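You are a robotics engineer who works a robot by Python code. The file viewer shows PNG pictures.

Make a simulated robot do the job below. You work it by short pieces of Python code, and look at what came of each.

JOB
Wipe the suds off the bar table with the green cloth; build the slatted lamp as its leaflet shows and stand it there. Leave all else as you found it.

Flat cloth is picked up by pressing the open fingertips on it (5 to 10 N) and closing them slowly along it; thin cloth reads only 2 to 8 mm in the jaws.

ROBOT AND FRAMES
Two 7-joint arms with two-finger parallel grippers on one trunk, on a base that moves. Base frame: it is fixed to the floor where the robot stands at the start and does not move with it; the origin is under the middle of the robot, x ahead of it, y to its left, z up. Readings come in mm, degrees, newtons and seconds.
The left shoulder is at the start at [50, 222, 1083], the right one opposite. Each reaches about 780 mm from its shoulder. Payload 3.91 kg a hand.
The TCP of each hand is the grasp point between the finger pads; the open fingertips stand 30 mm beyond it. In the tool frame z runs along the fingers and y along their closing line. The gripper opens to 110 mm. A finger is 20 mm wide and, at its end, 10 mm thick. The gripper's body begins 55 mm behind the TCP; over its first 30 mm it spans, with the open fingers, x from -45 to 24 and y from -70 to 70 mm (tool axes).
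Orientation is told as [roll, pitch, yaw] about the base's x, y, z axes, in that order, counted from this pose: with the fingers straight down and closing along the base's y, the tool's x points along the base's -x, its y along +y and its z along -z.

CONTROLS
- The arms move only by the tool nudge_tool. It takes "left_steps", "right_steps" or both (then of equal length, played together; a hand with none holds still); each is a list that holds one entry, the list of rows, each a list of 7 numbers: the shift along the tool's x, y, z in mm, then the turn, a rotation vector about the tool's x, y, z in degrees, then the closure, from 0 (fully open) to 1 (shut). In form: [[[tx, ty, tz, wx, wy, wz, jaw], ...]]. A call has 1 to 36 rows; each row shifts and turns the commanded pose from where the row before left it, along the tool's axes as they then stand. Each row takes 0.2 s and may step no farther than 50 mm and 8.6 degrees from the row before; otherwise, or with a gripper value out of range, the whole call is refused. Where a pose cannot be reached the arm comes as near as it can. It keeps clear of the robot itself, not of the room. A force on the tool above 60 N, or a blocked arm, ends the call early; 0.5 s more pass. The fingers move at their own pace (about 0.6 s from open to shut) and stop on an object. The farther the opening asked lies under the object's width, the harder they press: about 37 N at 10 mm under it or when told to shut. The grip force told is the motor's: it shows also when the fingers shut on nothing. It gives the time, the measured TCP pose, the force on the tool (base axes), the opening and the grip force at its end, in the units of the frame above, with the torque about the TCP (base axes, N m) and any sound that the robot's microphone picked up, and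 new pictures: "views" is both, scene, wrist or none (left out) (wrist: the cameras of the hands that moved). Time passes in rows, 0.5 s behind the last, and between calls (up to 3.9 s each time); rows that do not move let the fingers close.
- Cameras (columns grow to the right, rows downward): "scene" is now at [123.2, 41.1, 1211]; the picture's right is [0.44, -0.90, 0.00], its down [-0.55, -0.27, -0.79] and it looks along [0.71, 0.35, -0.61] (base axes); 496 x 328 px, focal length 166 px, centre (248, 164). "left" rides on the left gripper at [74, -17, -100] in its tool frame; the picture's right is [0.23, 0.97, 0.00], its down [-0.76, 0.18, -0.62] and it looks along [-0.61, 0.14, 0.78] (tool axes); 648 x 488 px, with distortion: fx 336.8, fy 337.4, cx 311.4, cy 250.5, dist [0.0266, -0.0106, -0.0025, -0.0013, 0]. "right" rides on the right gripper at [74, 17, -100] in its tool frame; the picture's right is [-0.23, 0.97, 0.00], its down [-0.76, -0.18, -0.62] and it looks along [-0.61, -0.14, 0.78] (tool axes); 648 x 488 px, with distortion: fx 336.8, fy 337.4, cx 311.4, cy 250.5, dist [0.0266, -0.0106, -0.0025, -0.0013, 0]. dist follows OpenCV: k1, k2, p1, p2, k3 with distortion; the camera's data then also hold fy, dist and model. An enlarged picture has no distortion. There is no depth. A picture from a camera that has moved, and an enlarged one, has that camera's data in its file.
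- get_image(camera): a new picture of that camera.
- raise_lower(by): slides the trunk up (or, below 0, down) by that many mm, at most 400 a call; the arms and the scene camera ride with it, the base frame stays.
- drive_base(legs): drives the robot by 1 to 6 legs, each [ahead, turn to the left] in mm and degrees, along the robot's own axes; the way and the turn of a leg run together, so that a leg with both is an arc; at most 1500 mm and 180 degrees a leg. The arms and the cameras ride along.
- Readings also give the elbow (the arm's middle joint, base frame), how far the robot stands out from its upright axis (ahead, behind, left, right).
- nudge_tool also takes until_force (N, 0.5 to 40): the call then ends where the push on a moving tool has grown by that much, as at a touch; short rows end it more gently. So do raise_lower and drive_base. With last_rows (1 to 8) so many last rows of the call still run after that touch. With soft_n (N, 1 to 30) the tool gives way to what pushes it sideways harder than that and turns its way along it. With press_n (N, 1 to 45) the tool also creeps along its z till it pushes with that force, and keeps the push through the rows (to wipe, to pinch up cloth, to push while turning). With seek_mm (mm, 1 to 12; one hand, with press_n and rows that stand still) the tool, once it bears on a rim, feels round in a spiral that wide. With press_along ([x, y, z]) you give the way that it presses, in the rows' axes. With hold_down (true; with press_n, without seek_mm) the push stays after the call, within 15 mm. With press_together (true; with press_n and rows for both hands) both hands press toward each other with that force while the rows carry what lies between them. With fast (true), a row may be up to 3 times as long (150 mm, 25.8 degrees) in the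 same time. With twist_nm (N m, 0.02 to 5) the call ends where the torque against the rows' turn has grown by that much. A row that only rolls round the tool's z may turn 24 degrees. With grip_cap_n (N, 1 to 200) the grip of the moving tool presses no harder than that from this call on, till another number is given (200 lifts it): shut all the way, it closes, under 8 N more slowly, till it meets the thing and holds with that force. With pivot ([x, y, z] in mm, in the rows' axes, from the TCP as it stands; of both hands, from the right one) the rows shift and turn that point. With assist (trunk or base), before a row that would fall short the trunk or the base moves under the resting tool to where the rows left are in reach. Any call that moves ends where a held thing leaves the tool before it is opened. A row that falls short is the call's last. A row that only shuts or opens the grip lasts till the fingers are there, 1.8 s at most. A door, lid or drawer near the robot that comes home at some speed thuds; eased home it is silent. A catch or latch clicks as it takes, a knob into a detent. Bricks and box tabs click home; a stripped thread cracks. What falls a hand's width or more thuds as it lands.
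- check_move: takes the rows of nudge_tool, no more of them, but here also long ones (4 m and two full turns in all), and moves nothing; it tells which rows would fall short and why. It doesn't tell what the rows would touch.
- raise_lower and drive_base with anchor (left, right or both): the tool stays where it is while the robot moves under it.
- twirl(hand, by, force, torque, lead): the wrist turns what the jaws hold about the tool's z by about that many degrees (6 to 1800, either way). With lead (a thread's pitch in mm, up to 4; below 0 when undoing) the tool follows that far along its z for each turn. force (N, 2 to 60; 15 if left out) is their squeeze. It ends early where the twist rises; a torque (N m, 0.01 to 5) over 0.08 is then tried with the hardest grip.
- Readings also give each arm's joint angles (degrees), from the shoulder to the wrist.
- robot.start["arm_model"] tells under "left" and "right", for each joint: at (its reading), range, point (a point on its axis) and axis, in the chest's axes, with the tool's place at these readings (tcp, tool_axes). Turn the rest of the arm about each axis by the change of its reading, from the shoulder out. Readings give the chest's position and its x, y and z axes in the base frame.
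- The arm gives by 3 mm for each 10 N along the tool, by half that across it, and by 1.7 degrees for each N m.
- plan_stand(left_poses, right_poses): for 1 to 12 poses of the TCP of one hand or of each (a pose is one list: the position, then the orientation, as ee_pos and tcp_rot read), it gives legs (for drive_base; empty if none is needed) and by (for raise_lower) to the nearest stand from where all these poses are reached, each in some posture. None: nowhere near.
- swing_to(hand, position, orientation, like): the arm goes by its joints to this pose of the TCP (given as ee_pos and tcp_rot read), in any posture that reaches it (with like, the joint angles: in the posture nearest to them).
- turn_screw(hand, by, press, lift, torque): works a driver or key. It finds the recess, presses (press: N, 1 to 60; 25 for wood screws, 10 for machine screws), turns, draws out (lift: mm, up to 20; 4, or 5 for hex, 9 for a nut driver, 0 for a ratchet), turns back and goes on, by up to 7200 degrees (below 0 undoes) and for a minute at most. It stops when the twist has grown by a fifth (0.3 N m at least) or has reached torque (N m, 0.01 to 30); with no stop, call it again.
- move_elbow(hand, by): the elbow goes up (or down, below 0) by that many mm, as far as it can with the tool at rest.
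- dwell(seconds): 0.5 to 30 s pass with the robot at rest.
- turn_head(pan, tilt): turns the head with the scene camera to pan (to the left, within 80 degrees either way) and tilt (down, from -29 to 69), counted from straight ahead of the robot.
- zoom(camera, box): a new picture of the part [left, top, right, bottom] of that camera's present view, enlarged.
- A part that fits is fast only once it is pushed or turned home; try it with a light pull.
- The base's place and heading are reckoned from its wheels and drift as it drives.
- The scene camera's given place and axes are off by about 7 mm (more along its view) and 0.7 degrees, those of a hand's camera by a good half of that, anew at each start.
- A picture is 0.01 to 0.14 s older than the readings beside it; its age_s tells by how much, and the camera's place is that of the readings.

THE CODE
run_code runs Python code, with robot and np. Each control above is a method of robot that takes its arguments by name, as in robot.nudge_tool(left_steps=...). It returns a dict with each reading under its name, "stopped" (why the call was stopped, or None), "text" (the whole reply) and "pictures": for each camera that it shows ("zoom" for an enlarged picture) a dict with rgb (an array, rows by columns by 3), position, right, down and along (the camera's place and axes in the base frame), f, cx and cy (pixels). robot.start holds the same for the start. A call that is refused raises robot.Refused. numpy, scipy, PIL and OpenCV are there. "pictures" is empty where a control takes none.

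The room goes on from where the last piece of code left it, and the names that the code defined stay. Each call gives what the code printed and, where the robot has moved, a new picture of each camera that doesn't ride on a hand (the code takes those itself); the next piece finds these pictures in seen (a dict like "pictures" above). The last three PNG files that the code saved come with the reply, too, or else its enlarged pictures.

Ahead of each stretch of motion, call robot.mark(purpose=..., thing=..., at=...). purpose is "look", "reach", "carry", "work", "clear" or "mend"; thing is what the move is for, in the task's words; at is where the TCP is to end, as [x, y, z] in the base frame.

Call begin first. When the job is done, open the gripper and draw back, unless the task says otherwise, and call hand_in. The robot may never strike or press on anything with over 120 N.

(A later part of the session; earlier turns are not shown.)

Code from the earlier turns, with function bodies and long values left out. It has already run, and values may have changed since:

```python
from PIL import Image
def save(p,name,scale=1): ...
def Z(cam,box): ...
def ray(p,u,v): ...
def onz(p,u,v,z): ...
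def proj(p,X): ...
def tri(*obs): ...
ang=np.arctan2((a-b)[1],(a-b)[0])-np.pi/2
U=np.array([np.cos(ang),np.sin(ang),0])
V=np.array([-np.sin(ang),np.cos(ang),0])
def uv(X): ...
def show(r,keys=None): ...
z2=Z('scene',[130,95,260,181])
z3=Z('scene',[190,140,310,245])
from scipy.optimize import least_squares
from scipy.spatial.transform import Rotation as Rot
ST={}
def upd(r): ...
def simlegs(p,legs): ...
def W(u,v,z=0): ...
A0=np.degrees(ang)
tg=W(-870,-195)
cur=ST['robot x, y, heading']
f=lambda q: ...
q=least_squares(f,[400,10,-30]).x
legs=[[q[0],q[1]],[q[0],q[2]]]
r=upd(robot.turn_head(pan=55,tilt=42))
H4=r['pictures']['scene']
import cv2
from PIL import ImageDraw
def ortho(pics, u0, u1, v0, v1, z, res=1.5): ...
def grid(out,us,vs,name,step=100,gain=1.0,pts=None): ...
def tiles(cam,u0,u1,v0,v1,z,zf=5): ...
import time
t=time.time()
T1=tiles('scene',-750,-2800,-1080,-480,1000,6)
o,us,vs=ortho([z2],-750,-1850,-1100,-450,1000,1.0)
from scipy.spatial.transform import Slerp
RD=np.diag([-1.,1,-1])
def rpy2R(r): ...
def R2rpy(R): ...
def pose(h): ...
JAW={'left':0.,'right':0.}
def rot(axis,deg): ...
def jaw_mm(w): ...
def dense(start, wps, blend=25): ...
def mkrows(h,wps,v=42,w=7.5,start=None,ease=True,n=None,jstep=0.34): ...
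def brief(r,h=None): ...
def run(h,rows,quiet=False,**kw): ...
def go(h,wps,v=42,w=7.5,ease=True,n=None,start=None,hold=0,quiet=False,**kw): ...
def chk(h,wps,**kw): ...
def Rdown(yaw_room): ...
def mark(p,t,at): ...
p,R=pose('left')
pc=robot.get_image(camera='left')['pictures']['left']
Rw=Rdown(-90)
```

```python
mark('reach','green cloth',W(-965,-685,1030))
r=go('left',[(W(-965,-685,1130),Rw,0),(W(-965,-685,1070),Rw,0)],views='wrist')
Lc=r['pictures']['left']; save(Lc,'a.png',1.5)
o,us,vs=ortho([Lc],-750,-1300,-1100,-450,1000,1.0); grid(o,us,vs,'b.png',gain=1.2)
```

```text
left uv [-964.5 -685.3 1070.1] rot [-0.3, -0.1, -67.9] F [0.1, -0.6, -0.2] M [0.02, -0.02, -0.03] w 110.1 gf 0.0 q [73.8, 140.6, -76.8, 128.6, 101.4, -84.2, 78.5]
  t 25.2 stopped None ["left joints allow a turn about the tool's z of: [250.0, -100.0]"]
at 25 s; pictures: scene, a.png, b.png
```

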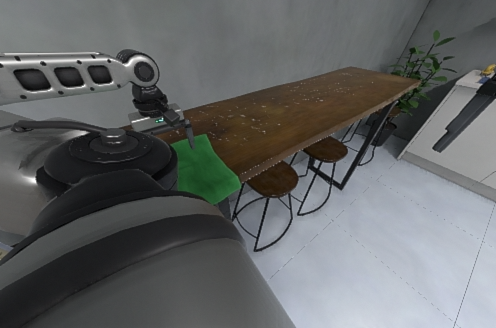

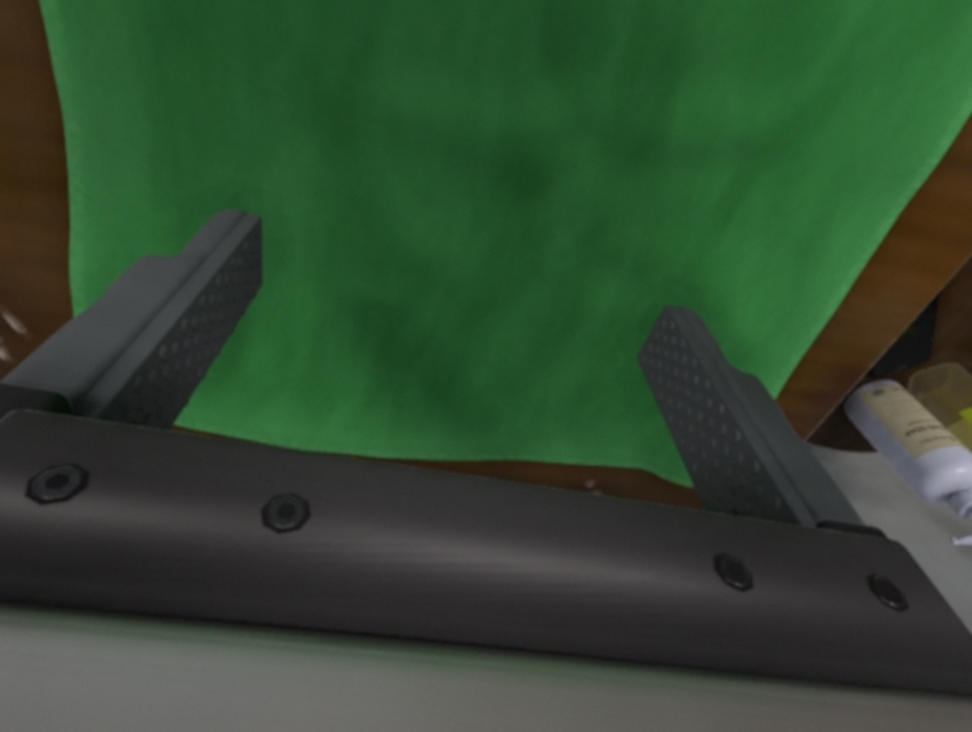

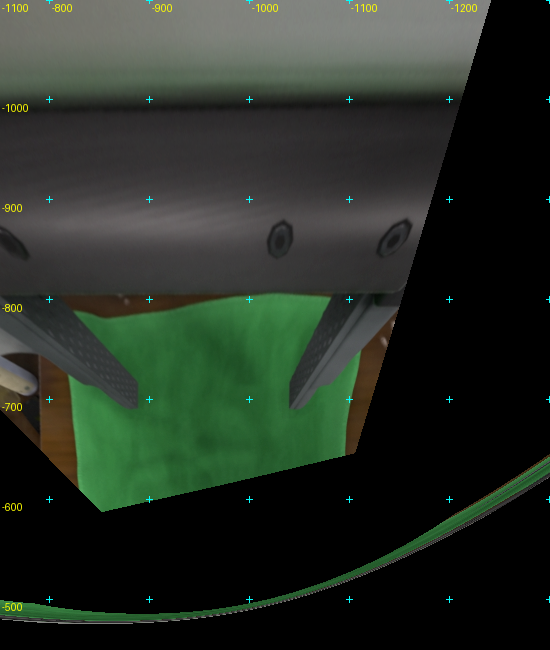

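```python
r=run('left',[[0,0,10,0,0,0,0]]*2+[[0,0,4,0,0,0,0]]*10,until_force=4)
zt=r['left_ee_pos'][2]
if r['stopped']:
    r=run('left',[[0,0,0,0,0,0,j] for j in [0,0]+list(np.linspace(0.1,1,10))+[1,1]],press_n=7,views='wrist')
    save(r['pictures']['left'],'a.png',1.5)
```

```text
left uv [-965.6 -684.6 1033.2] rot [-0.2, -0.1, -67.9] F [0.4, -0.1, 1.7] M [0.03, -0.06, -0.01] w 110.1 gf 0.0 q [75.3, 138.9, -86.1, 129.2, 94.8, -78.4, 79.8]
  t 27.8 stopped stopped in row 8 (left hand): the force on the tool changed by as much as was asked; the commanded pose now lies on the row's line, as far along as the tool got ["left joints allow a turn about the tool's z of: [250.0, -90.0]", "stopped in row 8 (left hand): the force on the tool changed by as much as was asked; the commanded pose now lies on the row's line, as far along as the tool got"]
left uv [-966.1 -684.3 1032. ] rot [-0.2, -0.3, -67.7] F [0.1, -0.9, 6.9] M [-0.02, -0.02, 0.01] w 6.6 gf 18.0 q [74.7, 139.0, -86.1, 129.5, 94.7, -77.7, 80.3]
  t 41.3 stopped None ["left joints allow a turn about the tool's z of: [250.0, -90.0]"]
at 41 s; pictures: scene, a.png
```

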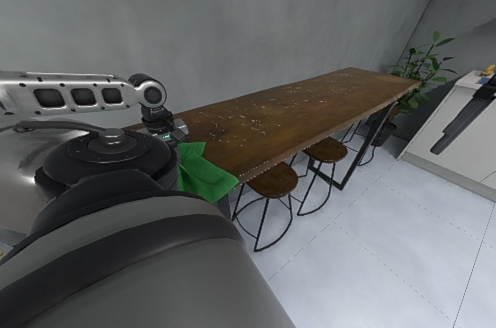

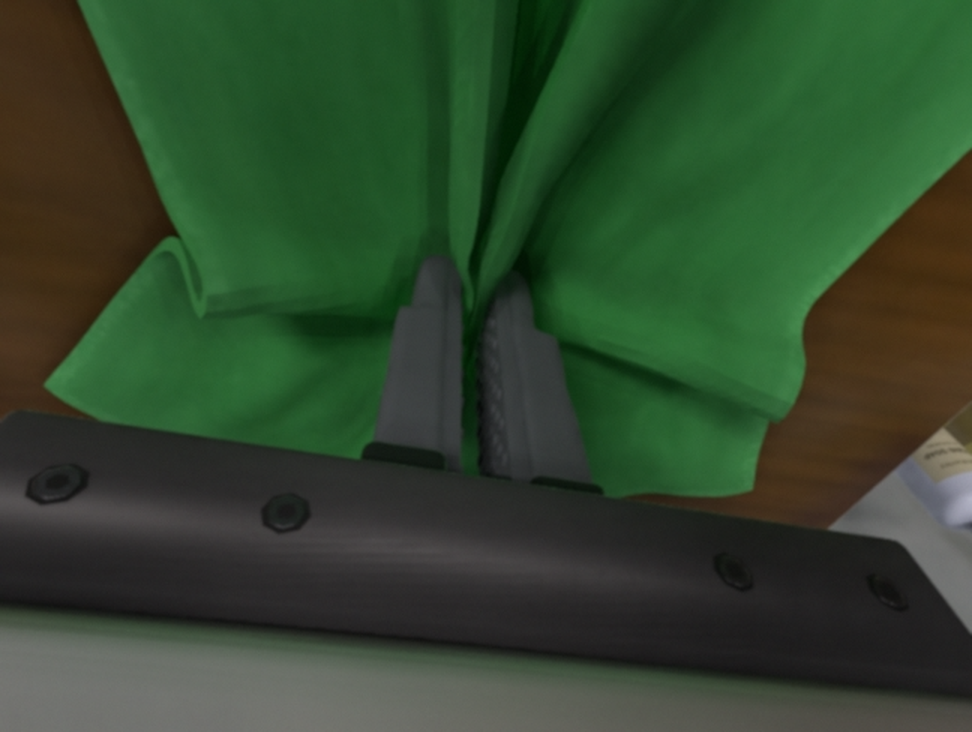

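```python
zc=ST['left_ee_pos'][2]
wps=[(W(u,v,zc),Rw,1) for u,v in [(-1100,-725),(-1290,-725),(-1320,-755),(-1300,-800),(-1250,-830),(-900,-850)]]
chk('left',wps,v=30)
mark('work','wipe the suds off the bar table',wps[-1][0])
r=go('left',wps,v=30,press_n=8,views='wrist')
save(r['pictures']['left'],'a.png',1.5)
T2=tiles('scene',-750,-1600,-1080,-520,1000,5)
o,us,vs=ortho(T2,-750,-1850,-1100,-450,1000,1.0); grid(o,us,vs,'b.png',gain=1.4)
```

```text
29 rows: every row is in reach
left uv [-901.2 -849.9 1032.5] rot [0.0, 0.1, -67.7] F [-2.3, -0.7, 9.6] M [-0.02, 0.1, 0.0] w 6.6 gf 17.9 q [64.4, 132.9, -89.8, 89.3, 108.5, -71.9, 43.3]
  t 47.5 stopped None ["left joints allow a turn about the tool's z of: [210.0, -160.0]"]
at 48 s; pictures: scene, a.png, b.png
```

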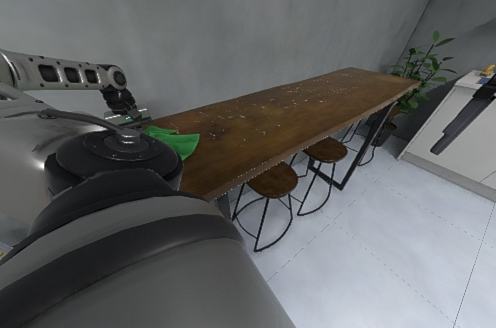

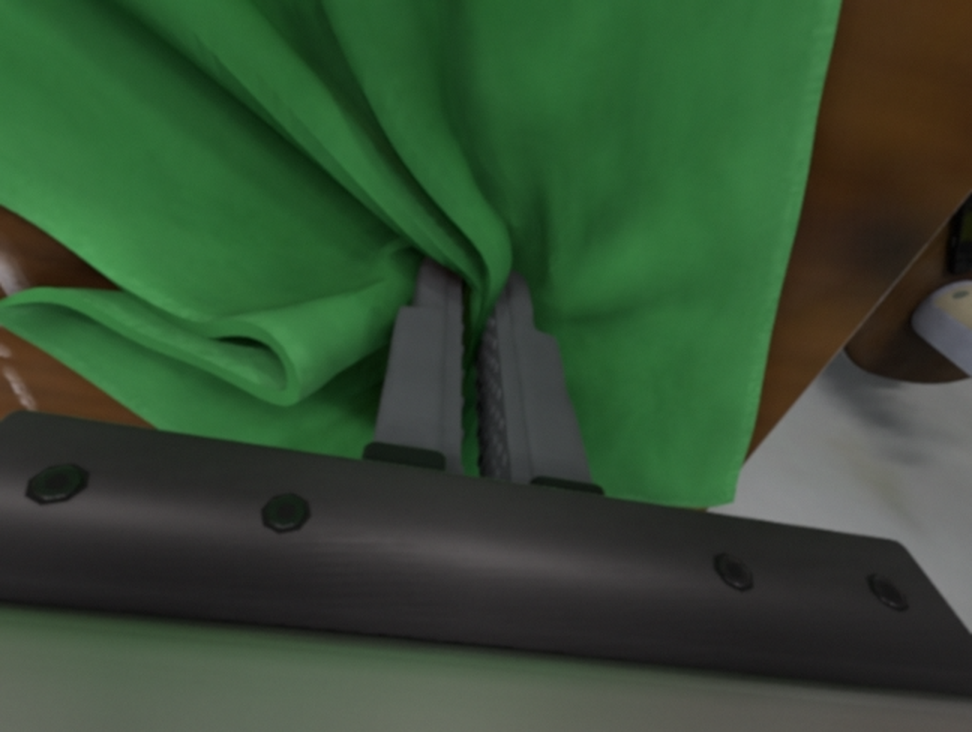

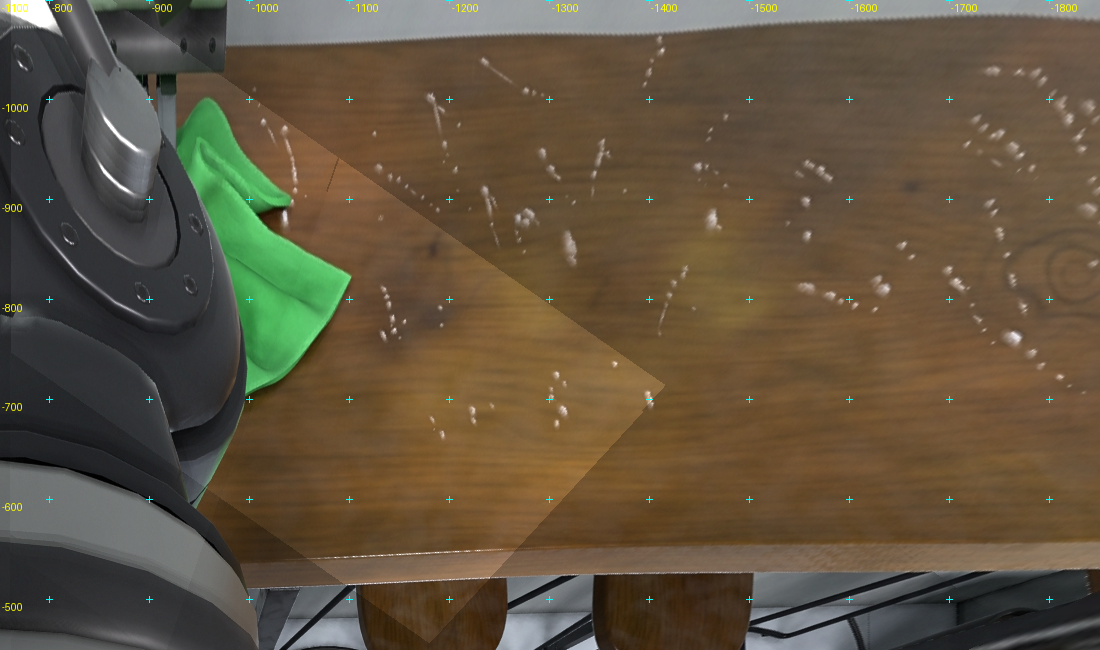

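```python
def side(TA,TB,u0,u1,v0,v1,path,name,res=0.5,z=1000):
    ims=[]
    for T in (TA,TB):
        o,us,vs=ortho(T,u0,u1,v0,v1,z,res); grid(o,us,vs,'t.png',step=50,gain=1.4); im=Image.open('t.png').copy(); d=ImageDraw.Draw(im)
        if path: d.line([((u-u0)/(u1-u0)*im.width,(v-v0)/(v1-v0)*im.height) for u,v in path],fill=(255,0,0))
        ims.append(np.array(im))
    Image.fromarray(np.hstack(ims)).save(name)
side(T1,T2,-1090,-1440,-930,-640,[(-965,-685),(-1100,-725),(-1290,-725),(-1320,-755),(-1300,-800),(-1250,-830),(-900,-850)],'a.png')
import os; os.remove('t.png')
```

```text
at 48 s; pictures: a.png
```

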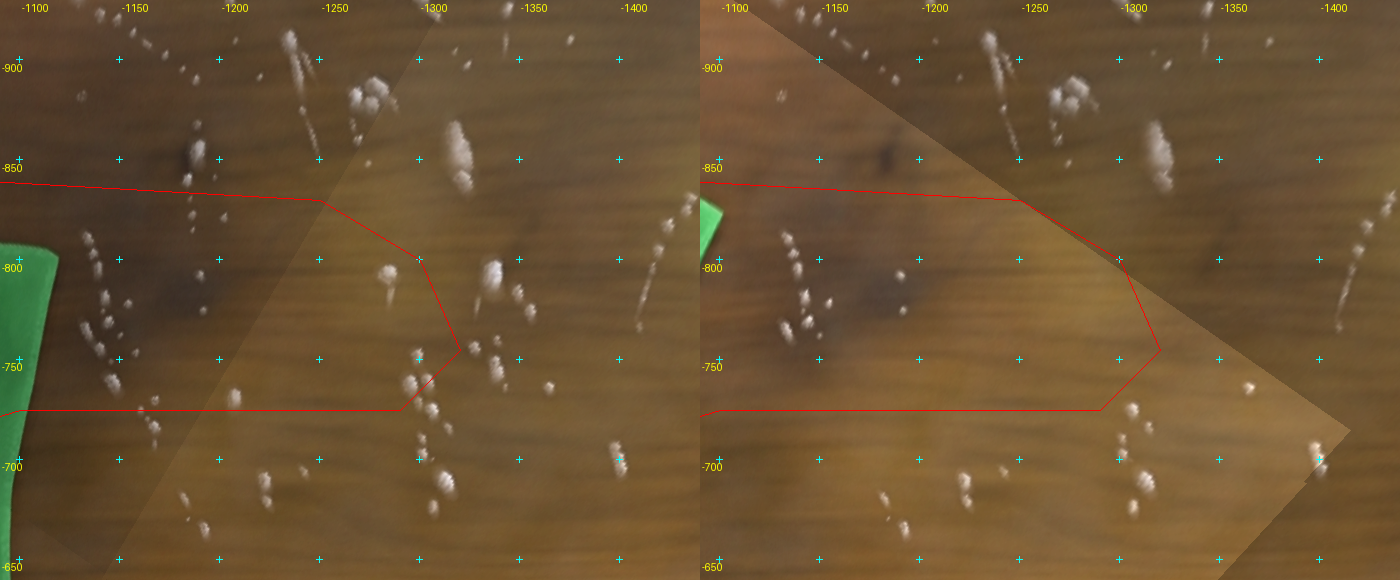

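```python
print('wall',[uv(onz(z3,x/2,y/2,0)).round() for x,y in [(0,570),(130,447),(260,325),(400,195)]])
ZT=1002.3
def shoulder(h='left'):
    x,y,hd=ST['robot x, y, heading']; c,s=np.cos(np.radians(hd)),np.sin(np.radians(hd)); sy=222 if h=='left' else -222
    return np.array([x+50*c-sy*s,y+50*s+sy*c,ST['chest position'][2]])
def wpose(u,v,tilt,dz=0):
    R=rot(U,-tilt)@Rdown(-90)
    return (W(u,v,ZT+dz+6*np.sin(np.radians(tilt)))-30*R[:,2],R,1)
def need_tilt(u,v,L=562):
    s=uv(shoulder()); du=abs(u-s[0]); off=abs(v-s[1])-np.sqrt(max(L*L-du*du,1))
    return float(np.degrees(np.arcsin(np.clip(off/220,0,0.7))))
def chkall(h,rows):
    # checks long lists by merging rows
    p,R=pose(h);P=[]
    for r_ in rows:
        p=p+R@np.array(r_[:3]);R=R@Rot.from_rotvec(np.radians(r_[3:6])).as_matrix();P.append((p,R))
    for i in range(0,len(P),30):
        seg=P[i:i+30]; pp,RR=pose(h); rr=[]
        for p,R in seg:
            rr.append([*map(float,RR.T@(p-pp)),*map(float,np.degrees(Rot.from_matrix(RR.T@R).as_rotvec())),JAW[h]]);pp,RR=p,R
        print(i,robot.check_move(**{h+'_steps':[rr]})['text'][:300])
def segrows(h,wps,v=45,w=7.5,start=None):
    # every waypoint is hit by a row
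    st=pose(h) if start is None else start; rows=[]
    for wp in wps:
        rows+=mkrows(h,[wp],v=v,w=w,start=st,ease=False); st=(wp[0],wp[1])
    return rows
pts=[(-885,-812,0),(-845,-812,0),(-816,-850,0),(-816,-940,10),(-850,-998,16),(-1110,-998,20),(-1110,-960,16),(-835,-960,12),(-830,-922,10),(-1120,-922,10),(-1120,-884,5),(-835,-884,0)]
print([round(need_tilt(u,v)) for u,v,t in pts])
wps=[wpose(*p) for p in pts]; rows=segrows('left',wps,v=42); print(len(rows)); chkall('left',rows)
```

```text
wall [array([ -840., -1124.,     0.]), array([-1123., -1133.,     0.]), array([-1492., -1143.,     0.]), array([-2042., -1154.,     0.])]
[0, 0, 0, 0, 8, 19, 9, 0, 0, 0, 0, 0]
40
0 every row is in reach
30 every row is in reach
at 48 s; pictures: scene
```

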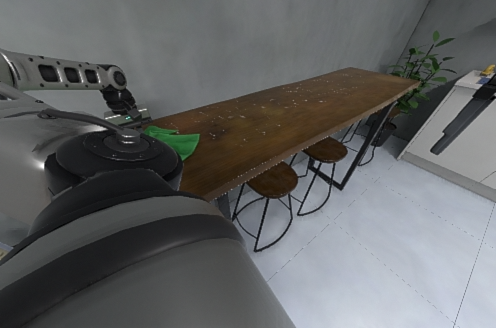

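```python
mark('work','wipe the suds off the bar table',wps[-1][0])
r=run('left',segrows('left',wps[:8],v=42),press_n=8)
if not r['stopped']: r=run('left',segrows('left',wps[8:],v=42),press_n=8,views='wrist')
save(robot.get_image(camera='left')['pictures']['left'],'a.png',1.5)
T3=tiles('scene',-750,-1600,-1080,-520,1000,5)
o,us,vs=ortho(T3,-750,-1850,-1100,-450,1000,1.0); grid(o,us,vs,'b.png',gain=1.4)
```

```text
left uv [-835.8 -954.6 1033.4] rot [0.0, -12.2, -68.0] F [-1.2, -1.8, 6.7] M [0.0, 0.04, 0.02] w 6.6 gf 17.9 q [67.6, 128.0, -95.6, 65.9, 107.4, -63.9, 25.6]
  t 52.8 stopped None ["left joints allow a turn about the tool's z of: [200.0, -170.0]"]
left uv [-836.  -885.3 1032.7] rot [-0.1, -0.1, -67.6] F [-2.4, -1.2, 8.3] M [0.02, 0.07, 0.06] w 6.6 gf 17.7 q [63.4, 133.8, -95.5, 77.0, 114.8, -70.8, 27.9]
  t 56.6 stopped None ["left joints allow a turn about the tool's z of: [200.0, -170.0]"]
at 58 s; pictures: scene, a.png, b.png
```

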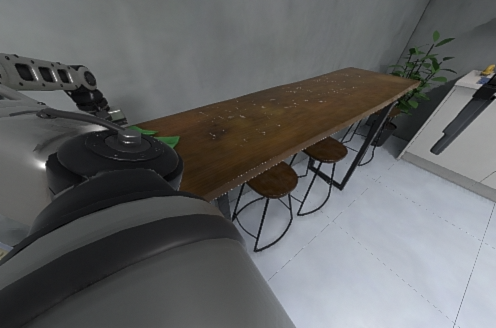

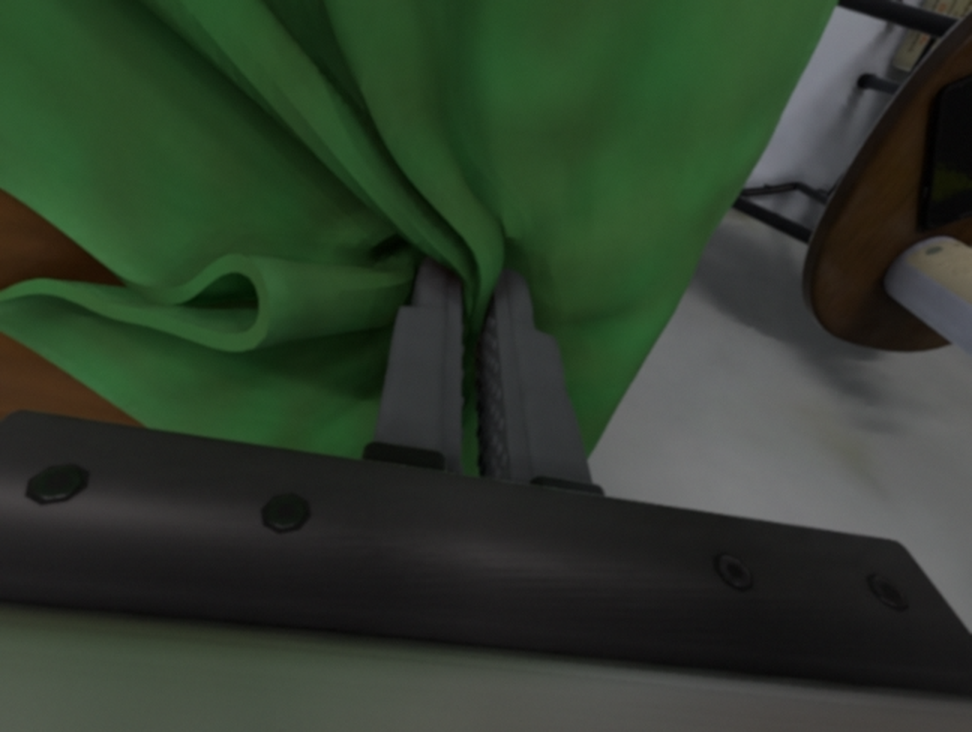

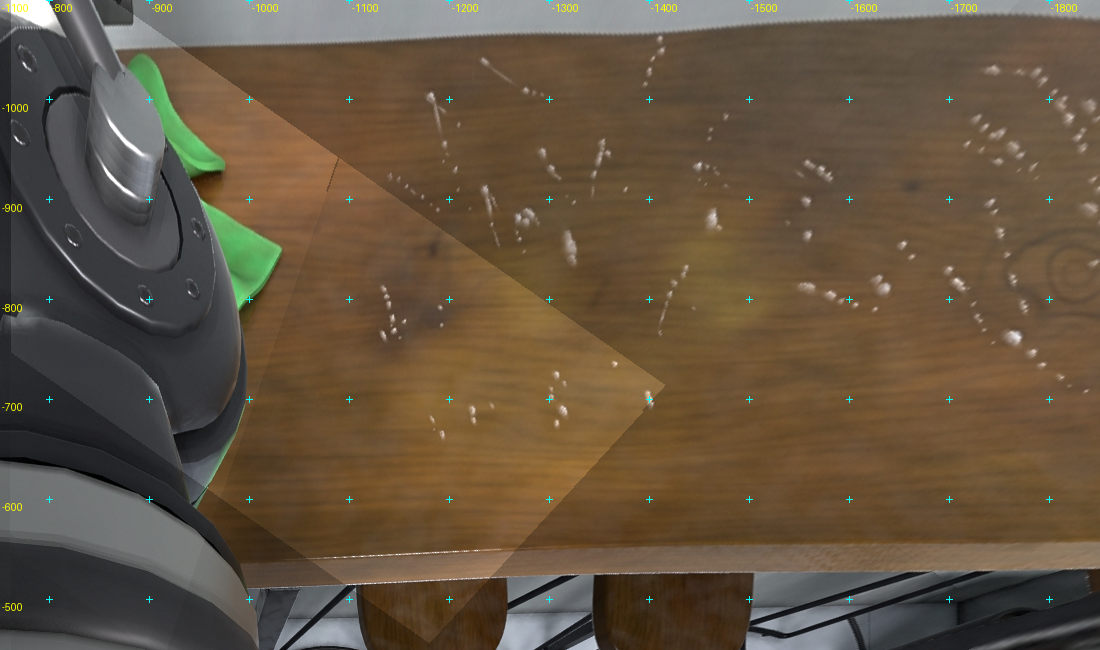

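```python
def robuv():
    x,y,h=ST['robot x, y, heading']; q=uv(np.array([x,y,0])); return np.array([q[0],q[1],(h-A0+180)%360-180])
def scurve(u,v,hroom,sign=1):
    tg=W(u,v); cur=ST['robot x, y, heading']; H=A0+hroom; H=cur[2]+((H-cur[2]+180)%360-180)
    f=lambda q:simlegs(cur,[[q[0],q[1]],[q[0],q[2]]])[-1]-[tg[0],tg[1],H]
    q=least_squares(f,[sign*np.hypot(tg[0]-cur[0],tg[1]-cur[1])/2,0,0]).x; return [[float(q[0]),float(q[1])],[float(q[0]),float(q[2])]]
def suds(T,u0,u1,v0,v1,thr=16):
    o,us,vs=ortho(T,u0,u1,v0,v1,1002,1.0)
    b=o[...,2].astype(np.float32); bg=cv2.medianBlur(o[...,2],31).astype(np.float32)
    rb=cv2.medianBlur(o[...,0],31).astype(np.float32); gb=cv2.medianBlur(o[...,1],31).astype(np.float32)
    wood=(rb>bg*1.15)&(rb>=gb)
    m=(cv2.GaussianBlur(b,(0,0),0.8)-bg>thr)&wood&(o[...,0]>o[...,1])
    uu,vv=np.meshgrid(us,vs)
    ev=-548+(uu+1300)*0.0325
    m&=(vv<ev-12)&(vv>ev-513)
    return np.c_[uu[m],vv[m]],o,us,vs,m
S3,o,us,vs,m=suds(T3,-1050,-1950,-1100,-520)
o2=o.copy(); o2[m]=(255,0,0); grid(o2,us,vs,'b.png',gain=1.3)
legs=scurve(-1335,-258,-178.2); print(legs)
mark('work','wipe the suds off the bar table',W(-1305,-960,1032))
r=upd(robot.drive_base(legs=legs)); brief(r,'left'); print(robuv(), r['stands out'])
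T4=tiles('scene',-1300,-2700,-1130,-520,1000,5)
o,us,vs=ortho(T4,-1300,-2400,-1130,-480,1002,1.0); grid(o,us,vs,'a.png',gain=1.4)
```

```text
[[247.90005290948216, 15.907813943150494], [247.90005290948216, -14.474427118262764]]
left uv [-1294.5  -958.5  1030.9] rot [0.1, 0.0, -65.8] F [-0.2, -0.1, 9.1] M [-0.01, 0.01, 0.06] w 6.6 gf 17.7 q [63.4, 133.9, -95.6, 77.0, 114.7, -70.9, 28.0]
  t 61.3 stopped None []
[-1327.9   -255.22  -178.23] [449.0, 293.0, 747.0, 308.0]
at 61 s; pictures: scene, b.png, a.png
```

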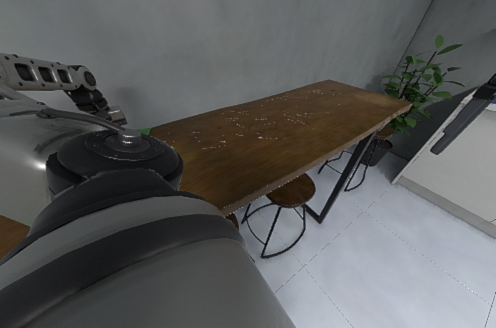

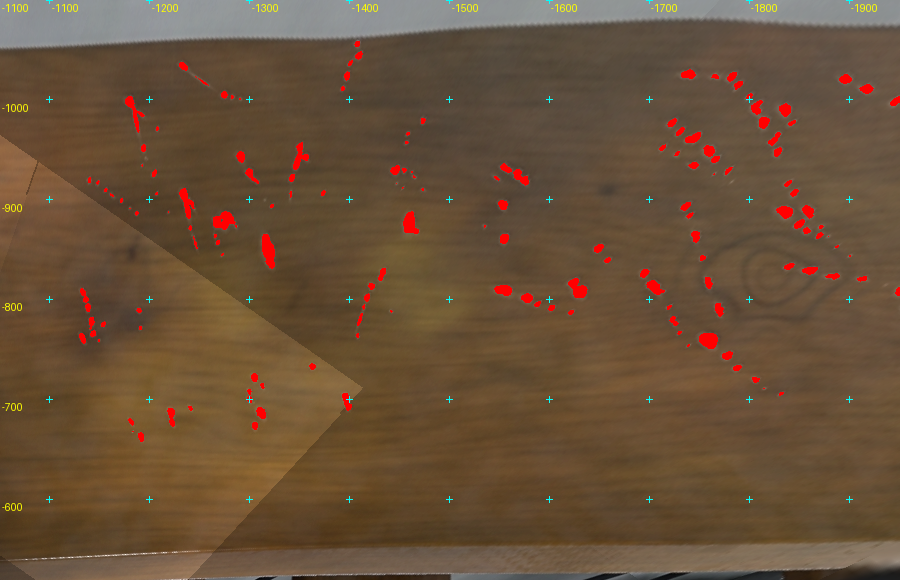

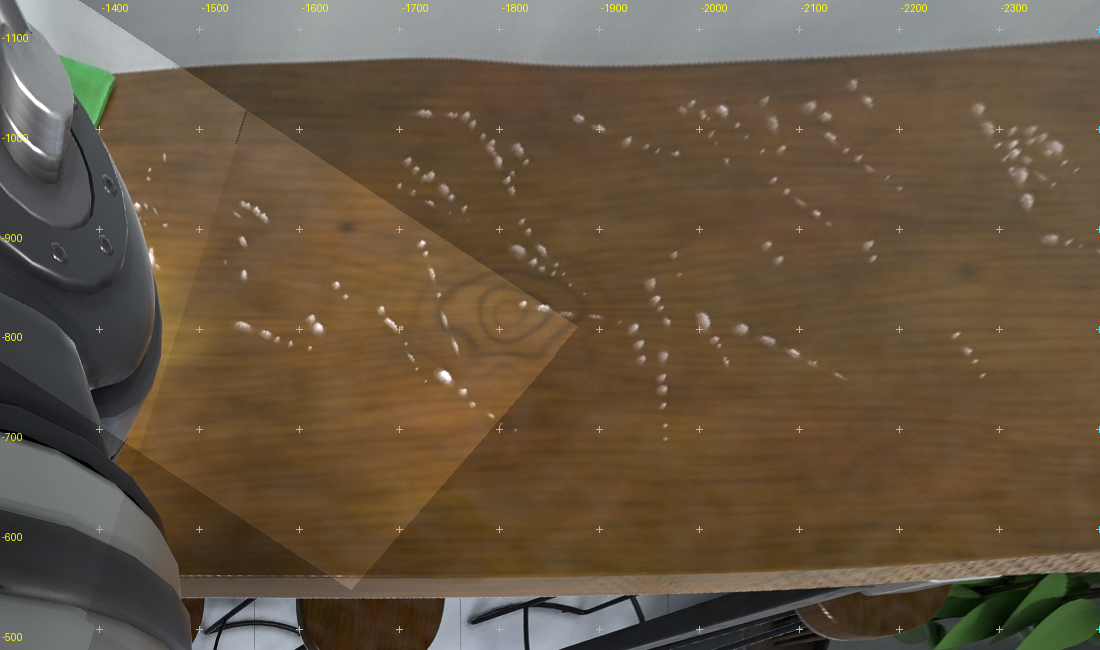

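```python
SL=0.030
def plan_lanes(S,far_first=True,first_dir=-1,pitch=37,margin=10,vlim=None):
    w=S[:,1]-SL*(S[:,0]+1300)
    lo,hi=w.min()+14,w.max()-14
    if vlim is not None: lo=max(lo,vlim)
    n=max(int(np.ceil((hi-lo)/pitch)),0)+1; L=np.linspace(lo,hi,n) if n>1 else np.array([(lo+hi)/2])
    idx=np.abs(w[:,None]-L[None]).argmin(1); pts=[];d=first_dir
    for k in (range(n) if far_first else range(n-1,-1,-1)):
        q=S[idx==k]
        if not len(q): continue
        e=[q[:,0].max()+margin,q[:,0].min()-margin]
        if d>0: e=e[::-1]
        pts+=[(u,L[k]+SL*(u+1300)) for u in e]; d=-d
    return pts
def preview(S,pts,name,u0,u1):
    im=Image.new('RGB',(int(u0-u1),600),(70,50,30)); d=ImageDraw.Draw(im)
    f=lambda u,v:(u0-u,v+1130)
    d.line([f(*p) for p in pts],fill=(40,110,40),width=42,joint='curve'); d.line([f(*p) for p in pts],fill=(255,0,0))
    for u,v in S: d.point(f(u,v),fill=(255,255,255))
    im.save(name)
def lanes2wps(pts):
    out=[]
    for i,(u,v) in enumerate(pts):
        t=need_tilt(u,v,555)
        t=max(t,np.clip((-v-960)/70*12,0,12))
        out.append(wpose(u,v,t))
    return out
def wipe(pts,v=45):
    wps=lanes2wps(pts); mark('work','wipe the suds off the bar table',wps[-1][0])
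    i=0
    while i<len(wps):
        j=i+1
        while j<len(wps) and len(segrows('left',wps[i:j+1],v=v))<=36: j+=1
        r=run('left',segrows('left',wps[i:j],v=v),press_n=8)
        if r['stopped']: return r
        i=j
    return r
Sa=S3[(S3[:,0]>-1675)]+[10,7]
pts=plan_lanes(Sa,True,+1,vlim=-1030)
p0=uv(pose('left')[0]); preview(Sa,[tuple(p0[:2])]+pts,'a.png',-1050,-1750)
print([(round(u),round(v),round(need_tilt(u,v,555))) for u,v in pts])
rows=segrows('left',lanes2wps(pts)); print(len(rows)); chkall('left',rows)
```

```text
[(-1412, -1033, 0), (-1209, -1027, 5), (-1155, -990, 0), (-1398, -997, 0), (-1475, -963, 0), (-1164, -954, 0), (-1118, -916, 0), (-1579, -930, 0), (-1579, -894, 0), (-1140, -881, 0), (-1218, -847, 0), (-1654, -860, 0), (-1661, -824, 0), (-1110, -808, 0), (-1109, -771, 0), (-1638, -787, 0), (-1408, -744, 0), (-1110, -735, 0), (-1198, -702, 0), (-1399, -708, 0), (-1401, -672, 0), (-1158, -665, 0)]
117
0 every row is in reach
30 every row is in reach
60 left hand would fall short: row 11, 12, 13, 14, 15, 16, 17, 18, 19, 20, 21, 22, 23 (row 11: joint 2 at its end (1 is at the shoulder); short by 42.0 mm and 0.0 degrees; another posture of the arm reaches the last pose; with assist the robot looks for a place from which the rows are in reach)
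90 left hand would fall short: row 6, 7, 8, 9, 10, 11, 12, 13, 14, 15, 16, 17, 18, 19, 20, 21, 22, 23, 24, 25, 26, 27 (row 6: joint 2 at its end (1 is at the shoulder); short by 37.0 mm and 0.0 degrees; another posture of the arm reaches the last pose; with assist the robot looks for a place from which
at 61 s; pictures: scene, a.png
```

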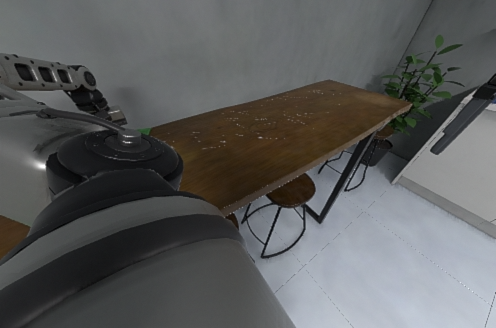

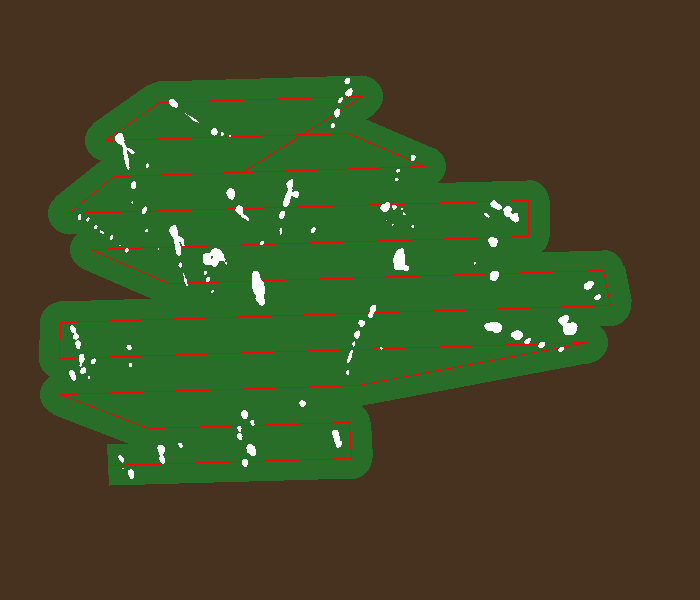

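```python
back=(Sa[:,1]>-812)&(Sa[:,0]>-1392)&~((Sa[:,1]<-750)&(Sa[:,0]<-1380))|((Sa[:,1]>-720))
Sleft=Sa[back]
pts=plan_lanes(Sa[~back],True,+1,vlim=-1030)
preview(Sa,[tuple(p0[:2])]+pts,'a.png',-1050,-1750)
print([(round(u),round(v),round(need_tilt(u,v,555))) for u,v in pts])
def chkw(h,wps,step=130):
    rows=[];st=pose(h)
    for wp in wps:
        rows+=mkrows(h,[wp],v=step,w=30,start=st,ease=False); st=(wp[0],wp[1])
    if len(rows)>36 or sum(np.linalg.norm(r_[:3]) for r_ in rows)>3950:
        k=len(wps)//2; chkw(h,wps[:k+1],step); chkw(h,wps[k:],step); return
    print(len(rows),robot.check_move(**{h+'_steps':[rows]})['text'][:400])
chkw('left',lanes2wps(pts))
```

```text
[(-1412, -1033, 0), (-1209, -1027, 5), (-1155, -993, 1), (-1399, -1000, 0), (-1475, -969, 0), (-1163, -960, 0), (-1118, -926, 0), (-1571, -939, 0), (-1579, -907, 0), (-1126, -893, 0), (-1166, -861, 0), (-1559, -873, 0), (-1661, -843, 0), (-1225, -830, 0), (-1392, -802, 0), (-1638, -810, 0), (-1624, -776, 0), (-1386, -769, 0)]
21 every row is in reach
19 left hand would fall short: row 12, 13, 14, 19 (row 12: joint 2, 5 at its end (1 is at the shoulder); short by 73.0 mm and 0.0 degrees; another posture of the arm reaches the last pose; with assist the robot looks for a place from which the rows are in reach)
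at 61 s; pictures: scene, a.png
```

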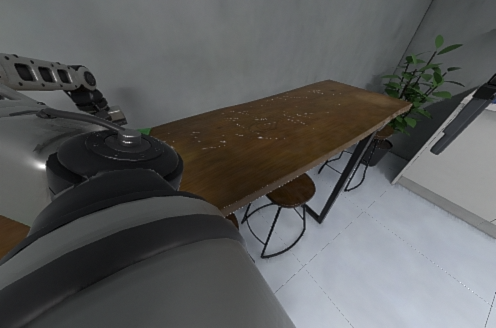

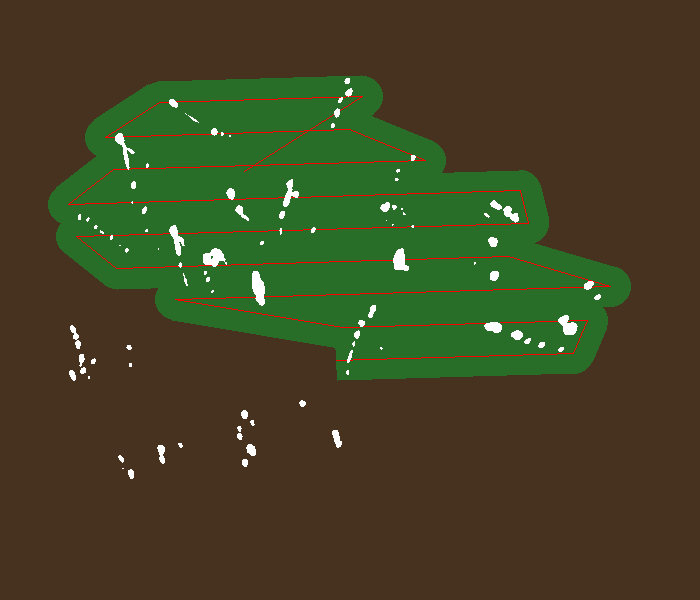

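```python
r=wipe(pts[:12]); print(uv(np.array(r['left_elbow'])))
chkw('left',lanes2wps(pts[12:]),60)
```

```text
left uv [-1118.4  -928.6  1032.2] rot [-0.2, -0.2, -67.9] F [-0.6, -0.6, 9.0] M [0.0, 0.03, 0.06] w 6.6 gf 17.6 q [71.7, 148.0, -106.0, 66.4, 115.7, -73.5, 0.4]
  t 67.5 stopped None ["left joints allow a turn about the tool's z of: [170.0, -190.0]"]
left uv [-1557.5  -873.7  1032.9] rot [0.2, 0.0, -67.4] F [1.2, 0.6, 5.9] M [0.03, -0.07, 0.01] w 6.5 gf 17.8 q [-8.8, 131.8, -49.9, 92.1, 150.4, -46.9, 47.1]
  t 74.8 stopped None ["left joints allow a turn about the tool's z of: [240.0, -130.0]"]
[-1403.97  -716.43  1407.  ]
23 left hand would fall short: row 10, 11, 12, 13, 23 (row 10: joint 2, 5 at its end (1 is at the shoulder); short by 18.0 mm and 0.0 degrees; another posture of the arm reaches the last pose; with assist the robot looks for a place from which the rows are in reach)
at 75 s; pictures: scene
```

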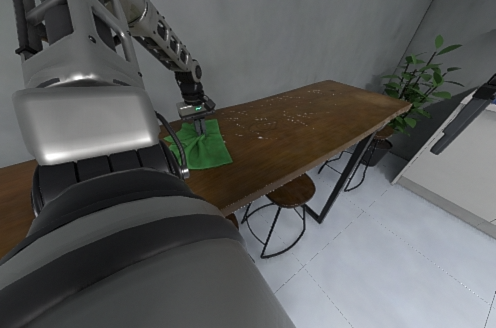

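```python
def lanes2wps(pts,dmin=385):
    out=[]; s=uv(shoulder())
    for i,(u,v) in enumerate(pts):
        t=need_tilt(u,v,555)
        t=max(t,np.clip((s[1]-v-481)/70*12,0,12))
        du=max(s[0]-u,0); need=np.sqrt(max(dmin**2-du**2,0))-(s[1]-v)
        if need>0: t=-min(np.degrees(np.arcsin(min(need/220,1))),28)
        out.append(wpose(u,v,t))
    return out
pp=[pts[12],(-1400,-835),pts[13]]+pts[14:]
print([np.round(R2rpy(w[1]),0) for w in lanes2wps(pp)])
chkw('left',lanes2wps(pp),60)
```

```text
[array([  0.,   0., -68.]), array([ -0.,   9., -68.]), array([ -0.,  10., -68.]), array([ -0.,  18., -68.]), array([  0.,   0., -68.]), array([  0.,   0., -68.]), array([  0.,  27., -68.])]
23 every row is in reach
at 75 s; pictures: scene
```

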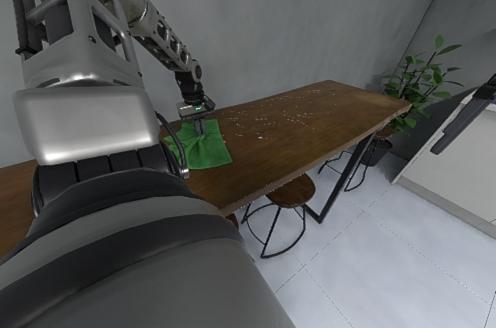

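```python
pp=[pts[12],(-1400,-835),pts[13],(-1360,-790),(-1388,-752),(-1420,-800),(-1460,-788),(-1560,-790),(-1645,-800)]
chkw('left',lanes2wps(pp),60)
r=wipe(pp)
T5=tiles('scene',-1400,-2700,-1130,-520,1000,5)
o,us,vs=ortho(T5,-1300,-2400,-1130,-480,1002,1.0); grid(o,us,vs,'a.png',gain=1.4)
```

```text
20 every row is in reach
left uv [-1645.4  -799.7  1033.5] rot [0.0, 0.4, -67.7] F [1.0, 1.2, 6.2] M [0.08, -0.03, 0.04] w 6.5 gf 17.6 q [-13.0, 126.2, -25.1, 95.8, 130.7, -53.8, 75.6]
  t 80.5 stopped None ["left joints allow a turn about the tool's z of: [260.0, -120.0]"]
at 81 s; pictures: scene, a.png
```

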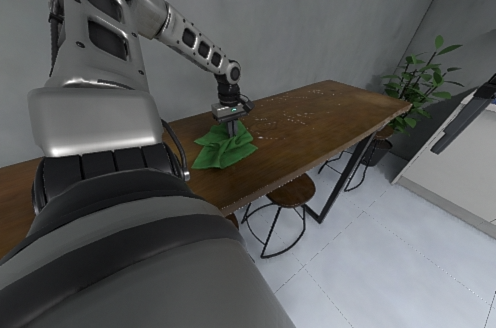

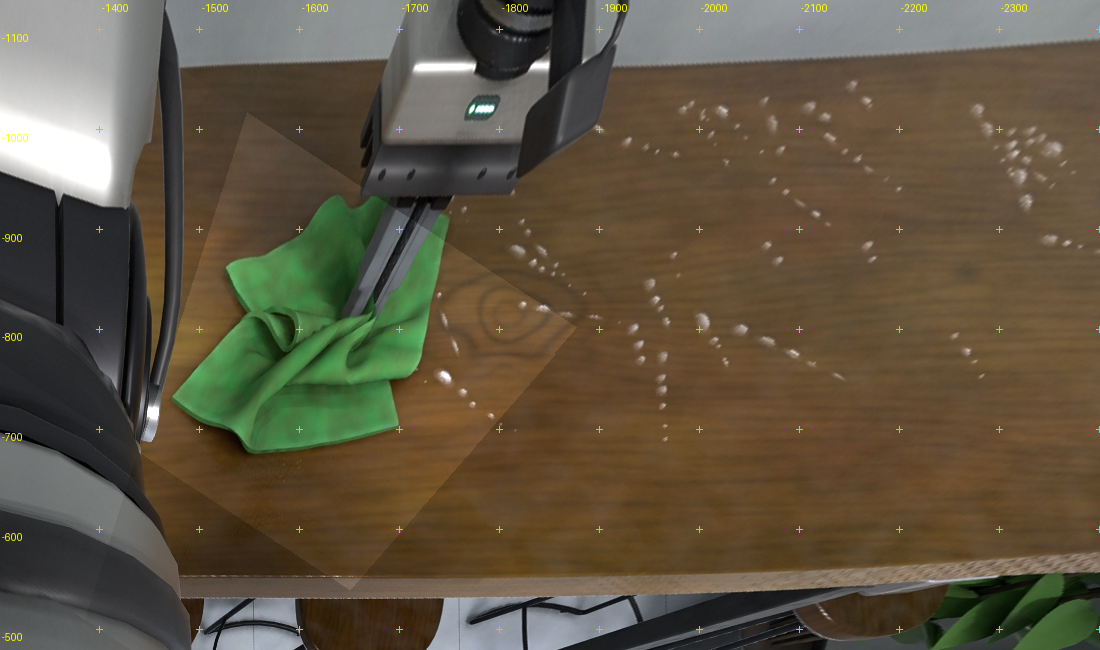

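```python
pp=[(-1675,-818),(-1706,-768),(-1740,-747),(-1790,-706),(-1822,-692),(-1752,-770),(-1731,-835),(-1714,-892)]
chkw('left',lanes2wps(pp),60)
r=wipe(pp,v=40)
mark('work','wipe the suds off the bar table',W(-2080,-903,1032))
r=upd(robot.drive_base(legs=[[365,0]])); brief(r,'left'); print(robuv())
T6=tiles('scene',-1700,-2700,-1130,-520,1000,5)
o,us,vs=ortho(T6,-1600,-2700,-1130,-480,1002,1.0); grid(o,us,vs,'a.png',gain=1.4)
S4,o,us,vs,m=suds(T4,-1650,-2600,-1130,-520,13)
o2=o.copy(); o2[m]=(255,0,0); grid(o2,us,vs,'b.png',gain=1.3)
```

```text
11 every row is in reach
left uv [-1716.7  -890.5  1033.7] rot [-0.4, 0.1, -68.0] F [-0.7, 1.6, 8.8] M [0.04, 0.0, 0.06] w 6.7 gf 17.9 q [-47.2, 119.8, 6.8, 55.9, 134.5, -68.8, 59.8]
  t 84.0 stopped None ["left joints allow a turn about the tool's z of: [240.0, -120.0]"]
left uv [-2084.2  -901.1  1032.8] rot [0.1, -0.2, -68.4] F [3.2, 0.4, 11.3] M [0.07, -0.12, 0.04] w 6.8 gf 18.1 q [-47.2, 120.0, 6.5, 55.8, 134.2, -69.0, 59.8]
  t 86.2 stopped None []
[-1691.19  -270.5   -178.83]
at 87 s; pictures: scene, a.png, b.png
```

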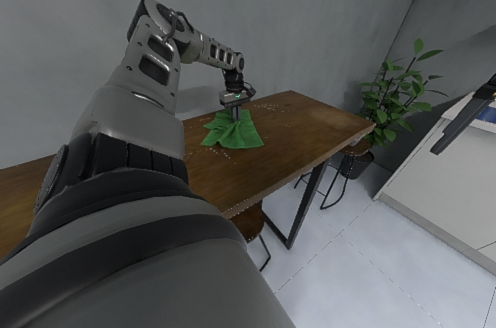

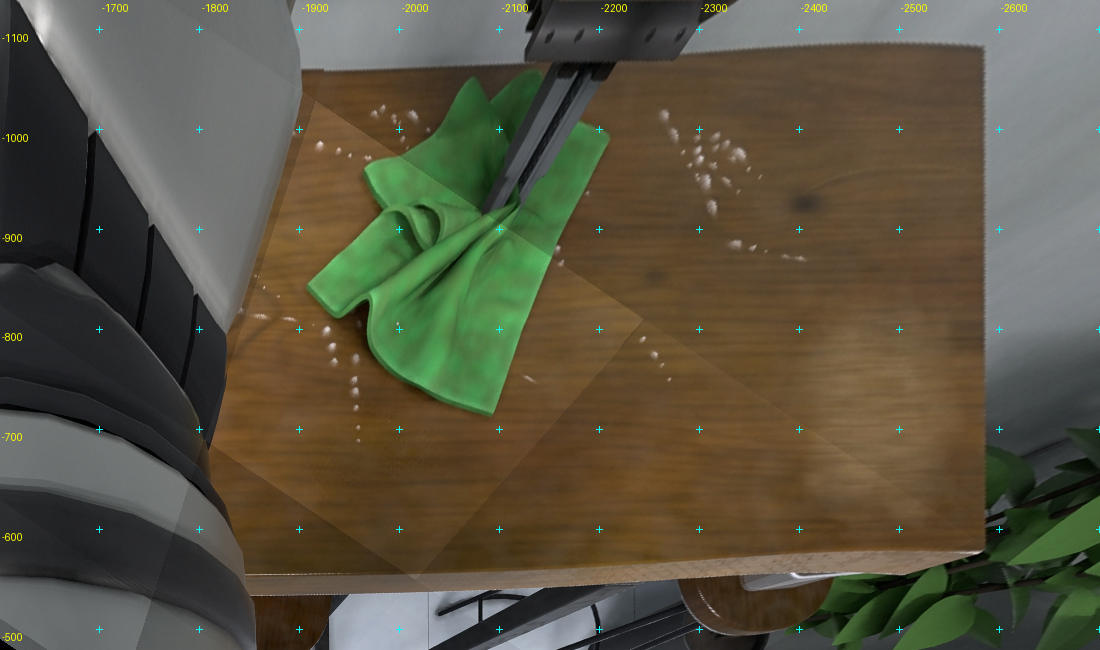

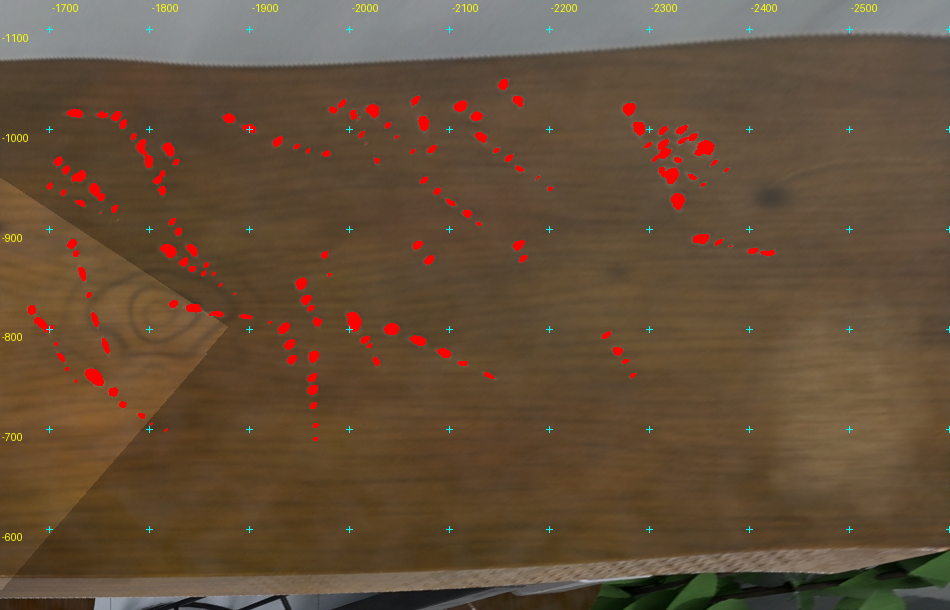

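```python
Sb=S4+[12,6]
done=((Sb[:,0]>-1790)&(Sb[:,1]>-890))|((Sb[:,0]>-1830)&(Sb[:,1]>-740))
sel=~done&((Sb[:,0]>-2030)|((Sb[:,0]>-2150)&(Sb[:,1]>-830)))
pts=plan_lanes(Sb[sel],True,+1)
p0=uv(pose('left')[0]); preview(Sb[~done],[tuple(p0[:2])]+pts,'a.png',-1650,-2500)
print([(round(u),round(v),round(need_tilt(u,v,555))) for u,v in pts])
chkw('left',lanes2wps(pts))
```

```text
[(-2038, -1013, 14), (-1695, -1002, 0), (-1682, -967, 0), (-2027, -977, 3), (-1813, -936, 0), (-1675, -932, 0), (-1728, -899, 0), (-1829, -902, 0), (-1975, -872, 0), (-1788, -866, 0), (-1797, -832, 0), (-1979, -837, 0), (-2068, -805, 0), (-1814, -797, 0), (-1912, -766, 0), (-2115, -772, 0), (-2143, -738, 0), (-1935, -731, 0), (-1941, -697, 0), (-1966, -698, 0)]
32 every row is in reach
at 87 s; pictures: scene, a.png
```

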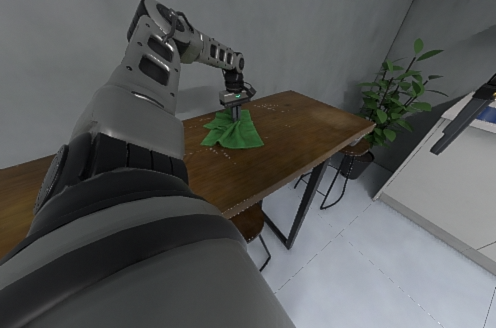

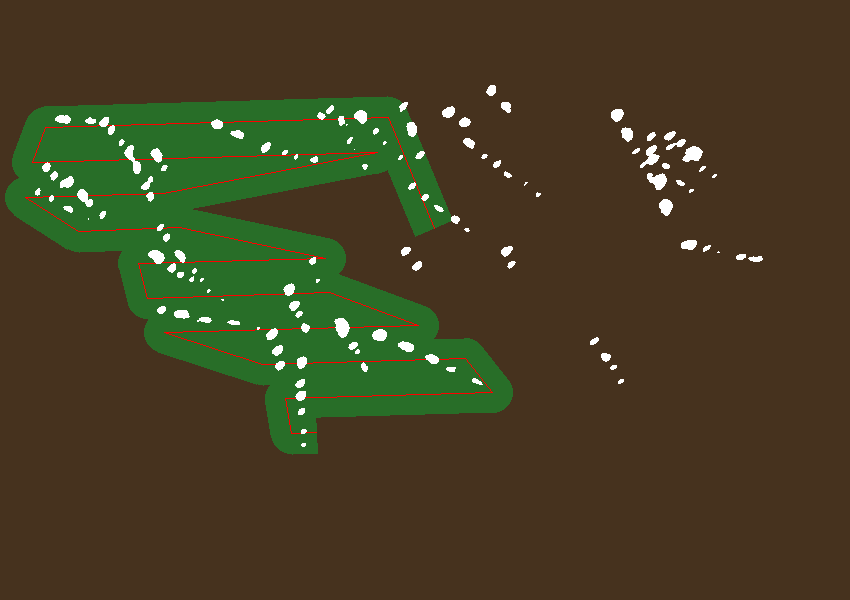

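```python
pts[-2]=(-1948,-700); pts[-1]=(-1958,-680)
r=wipe(pts)
T7=tiles('scene',-1700,-2700,-1130,-520,1000,5)
o,us,vs=ortho(T7,-1600,-2700,-1130,-480,1002,1.0); grid(o,us,vs,'a.png',gain=1.4)
```

```text
left uv [-1973.1  -975.5  1033.3] rot [-0.1, -2.5, -67.9] F [2.0, 1.0, 6.4] M [0.07, -0.06, 0.01] w 6.8 gf 17.4 q [4.8, 94.4, -13.2, 58.8, 96.1, -83.7, 56.4]
  t 91.0 stopped None ["left hand out of reach, approached as far as the arm can: row 19 (row 19: the arm can't take that pose from this posture; short by 11.0 mm and 0.0 degrees)", "left joints allow a turn about the tool's z of: [220.0, -120.0]"]
left uv [-2141.7  -740.8  1031.5] rot [0.0, 0.2, -67.0] F [3.0, -0.8, 7.1] M [0.03, -0.05, 0.02] w 6.8 gf 17.5 q [49.2, 56.2, -25.6, 79.0, 61.8, -111.7, 94.2]
  t 98.3 stopped None ["left joints allow a turn about the tool's z of: [270.0, -80.0]"]
left uv [-1957.8  -702.3  1034.7] rot [-0.3, 27.7, -68.5] F [0.5, 0.5, 0.3] M [-0.03, 0.02, 0.06] w 6.8 gf 17.9 q [-19.7, 60.0, 41.4, 108.9, 97.6, -113.7, 98.7]
  t 100.2 stopped None ["left joints allow a turn about the tool's z of: [270.0, -70.0]"]
at 100 s; pictures: scene, a.png
```

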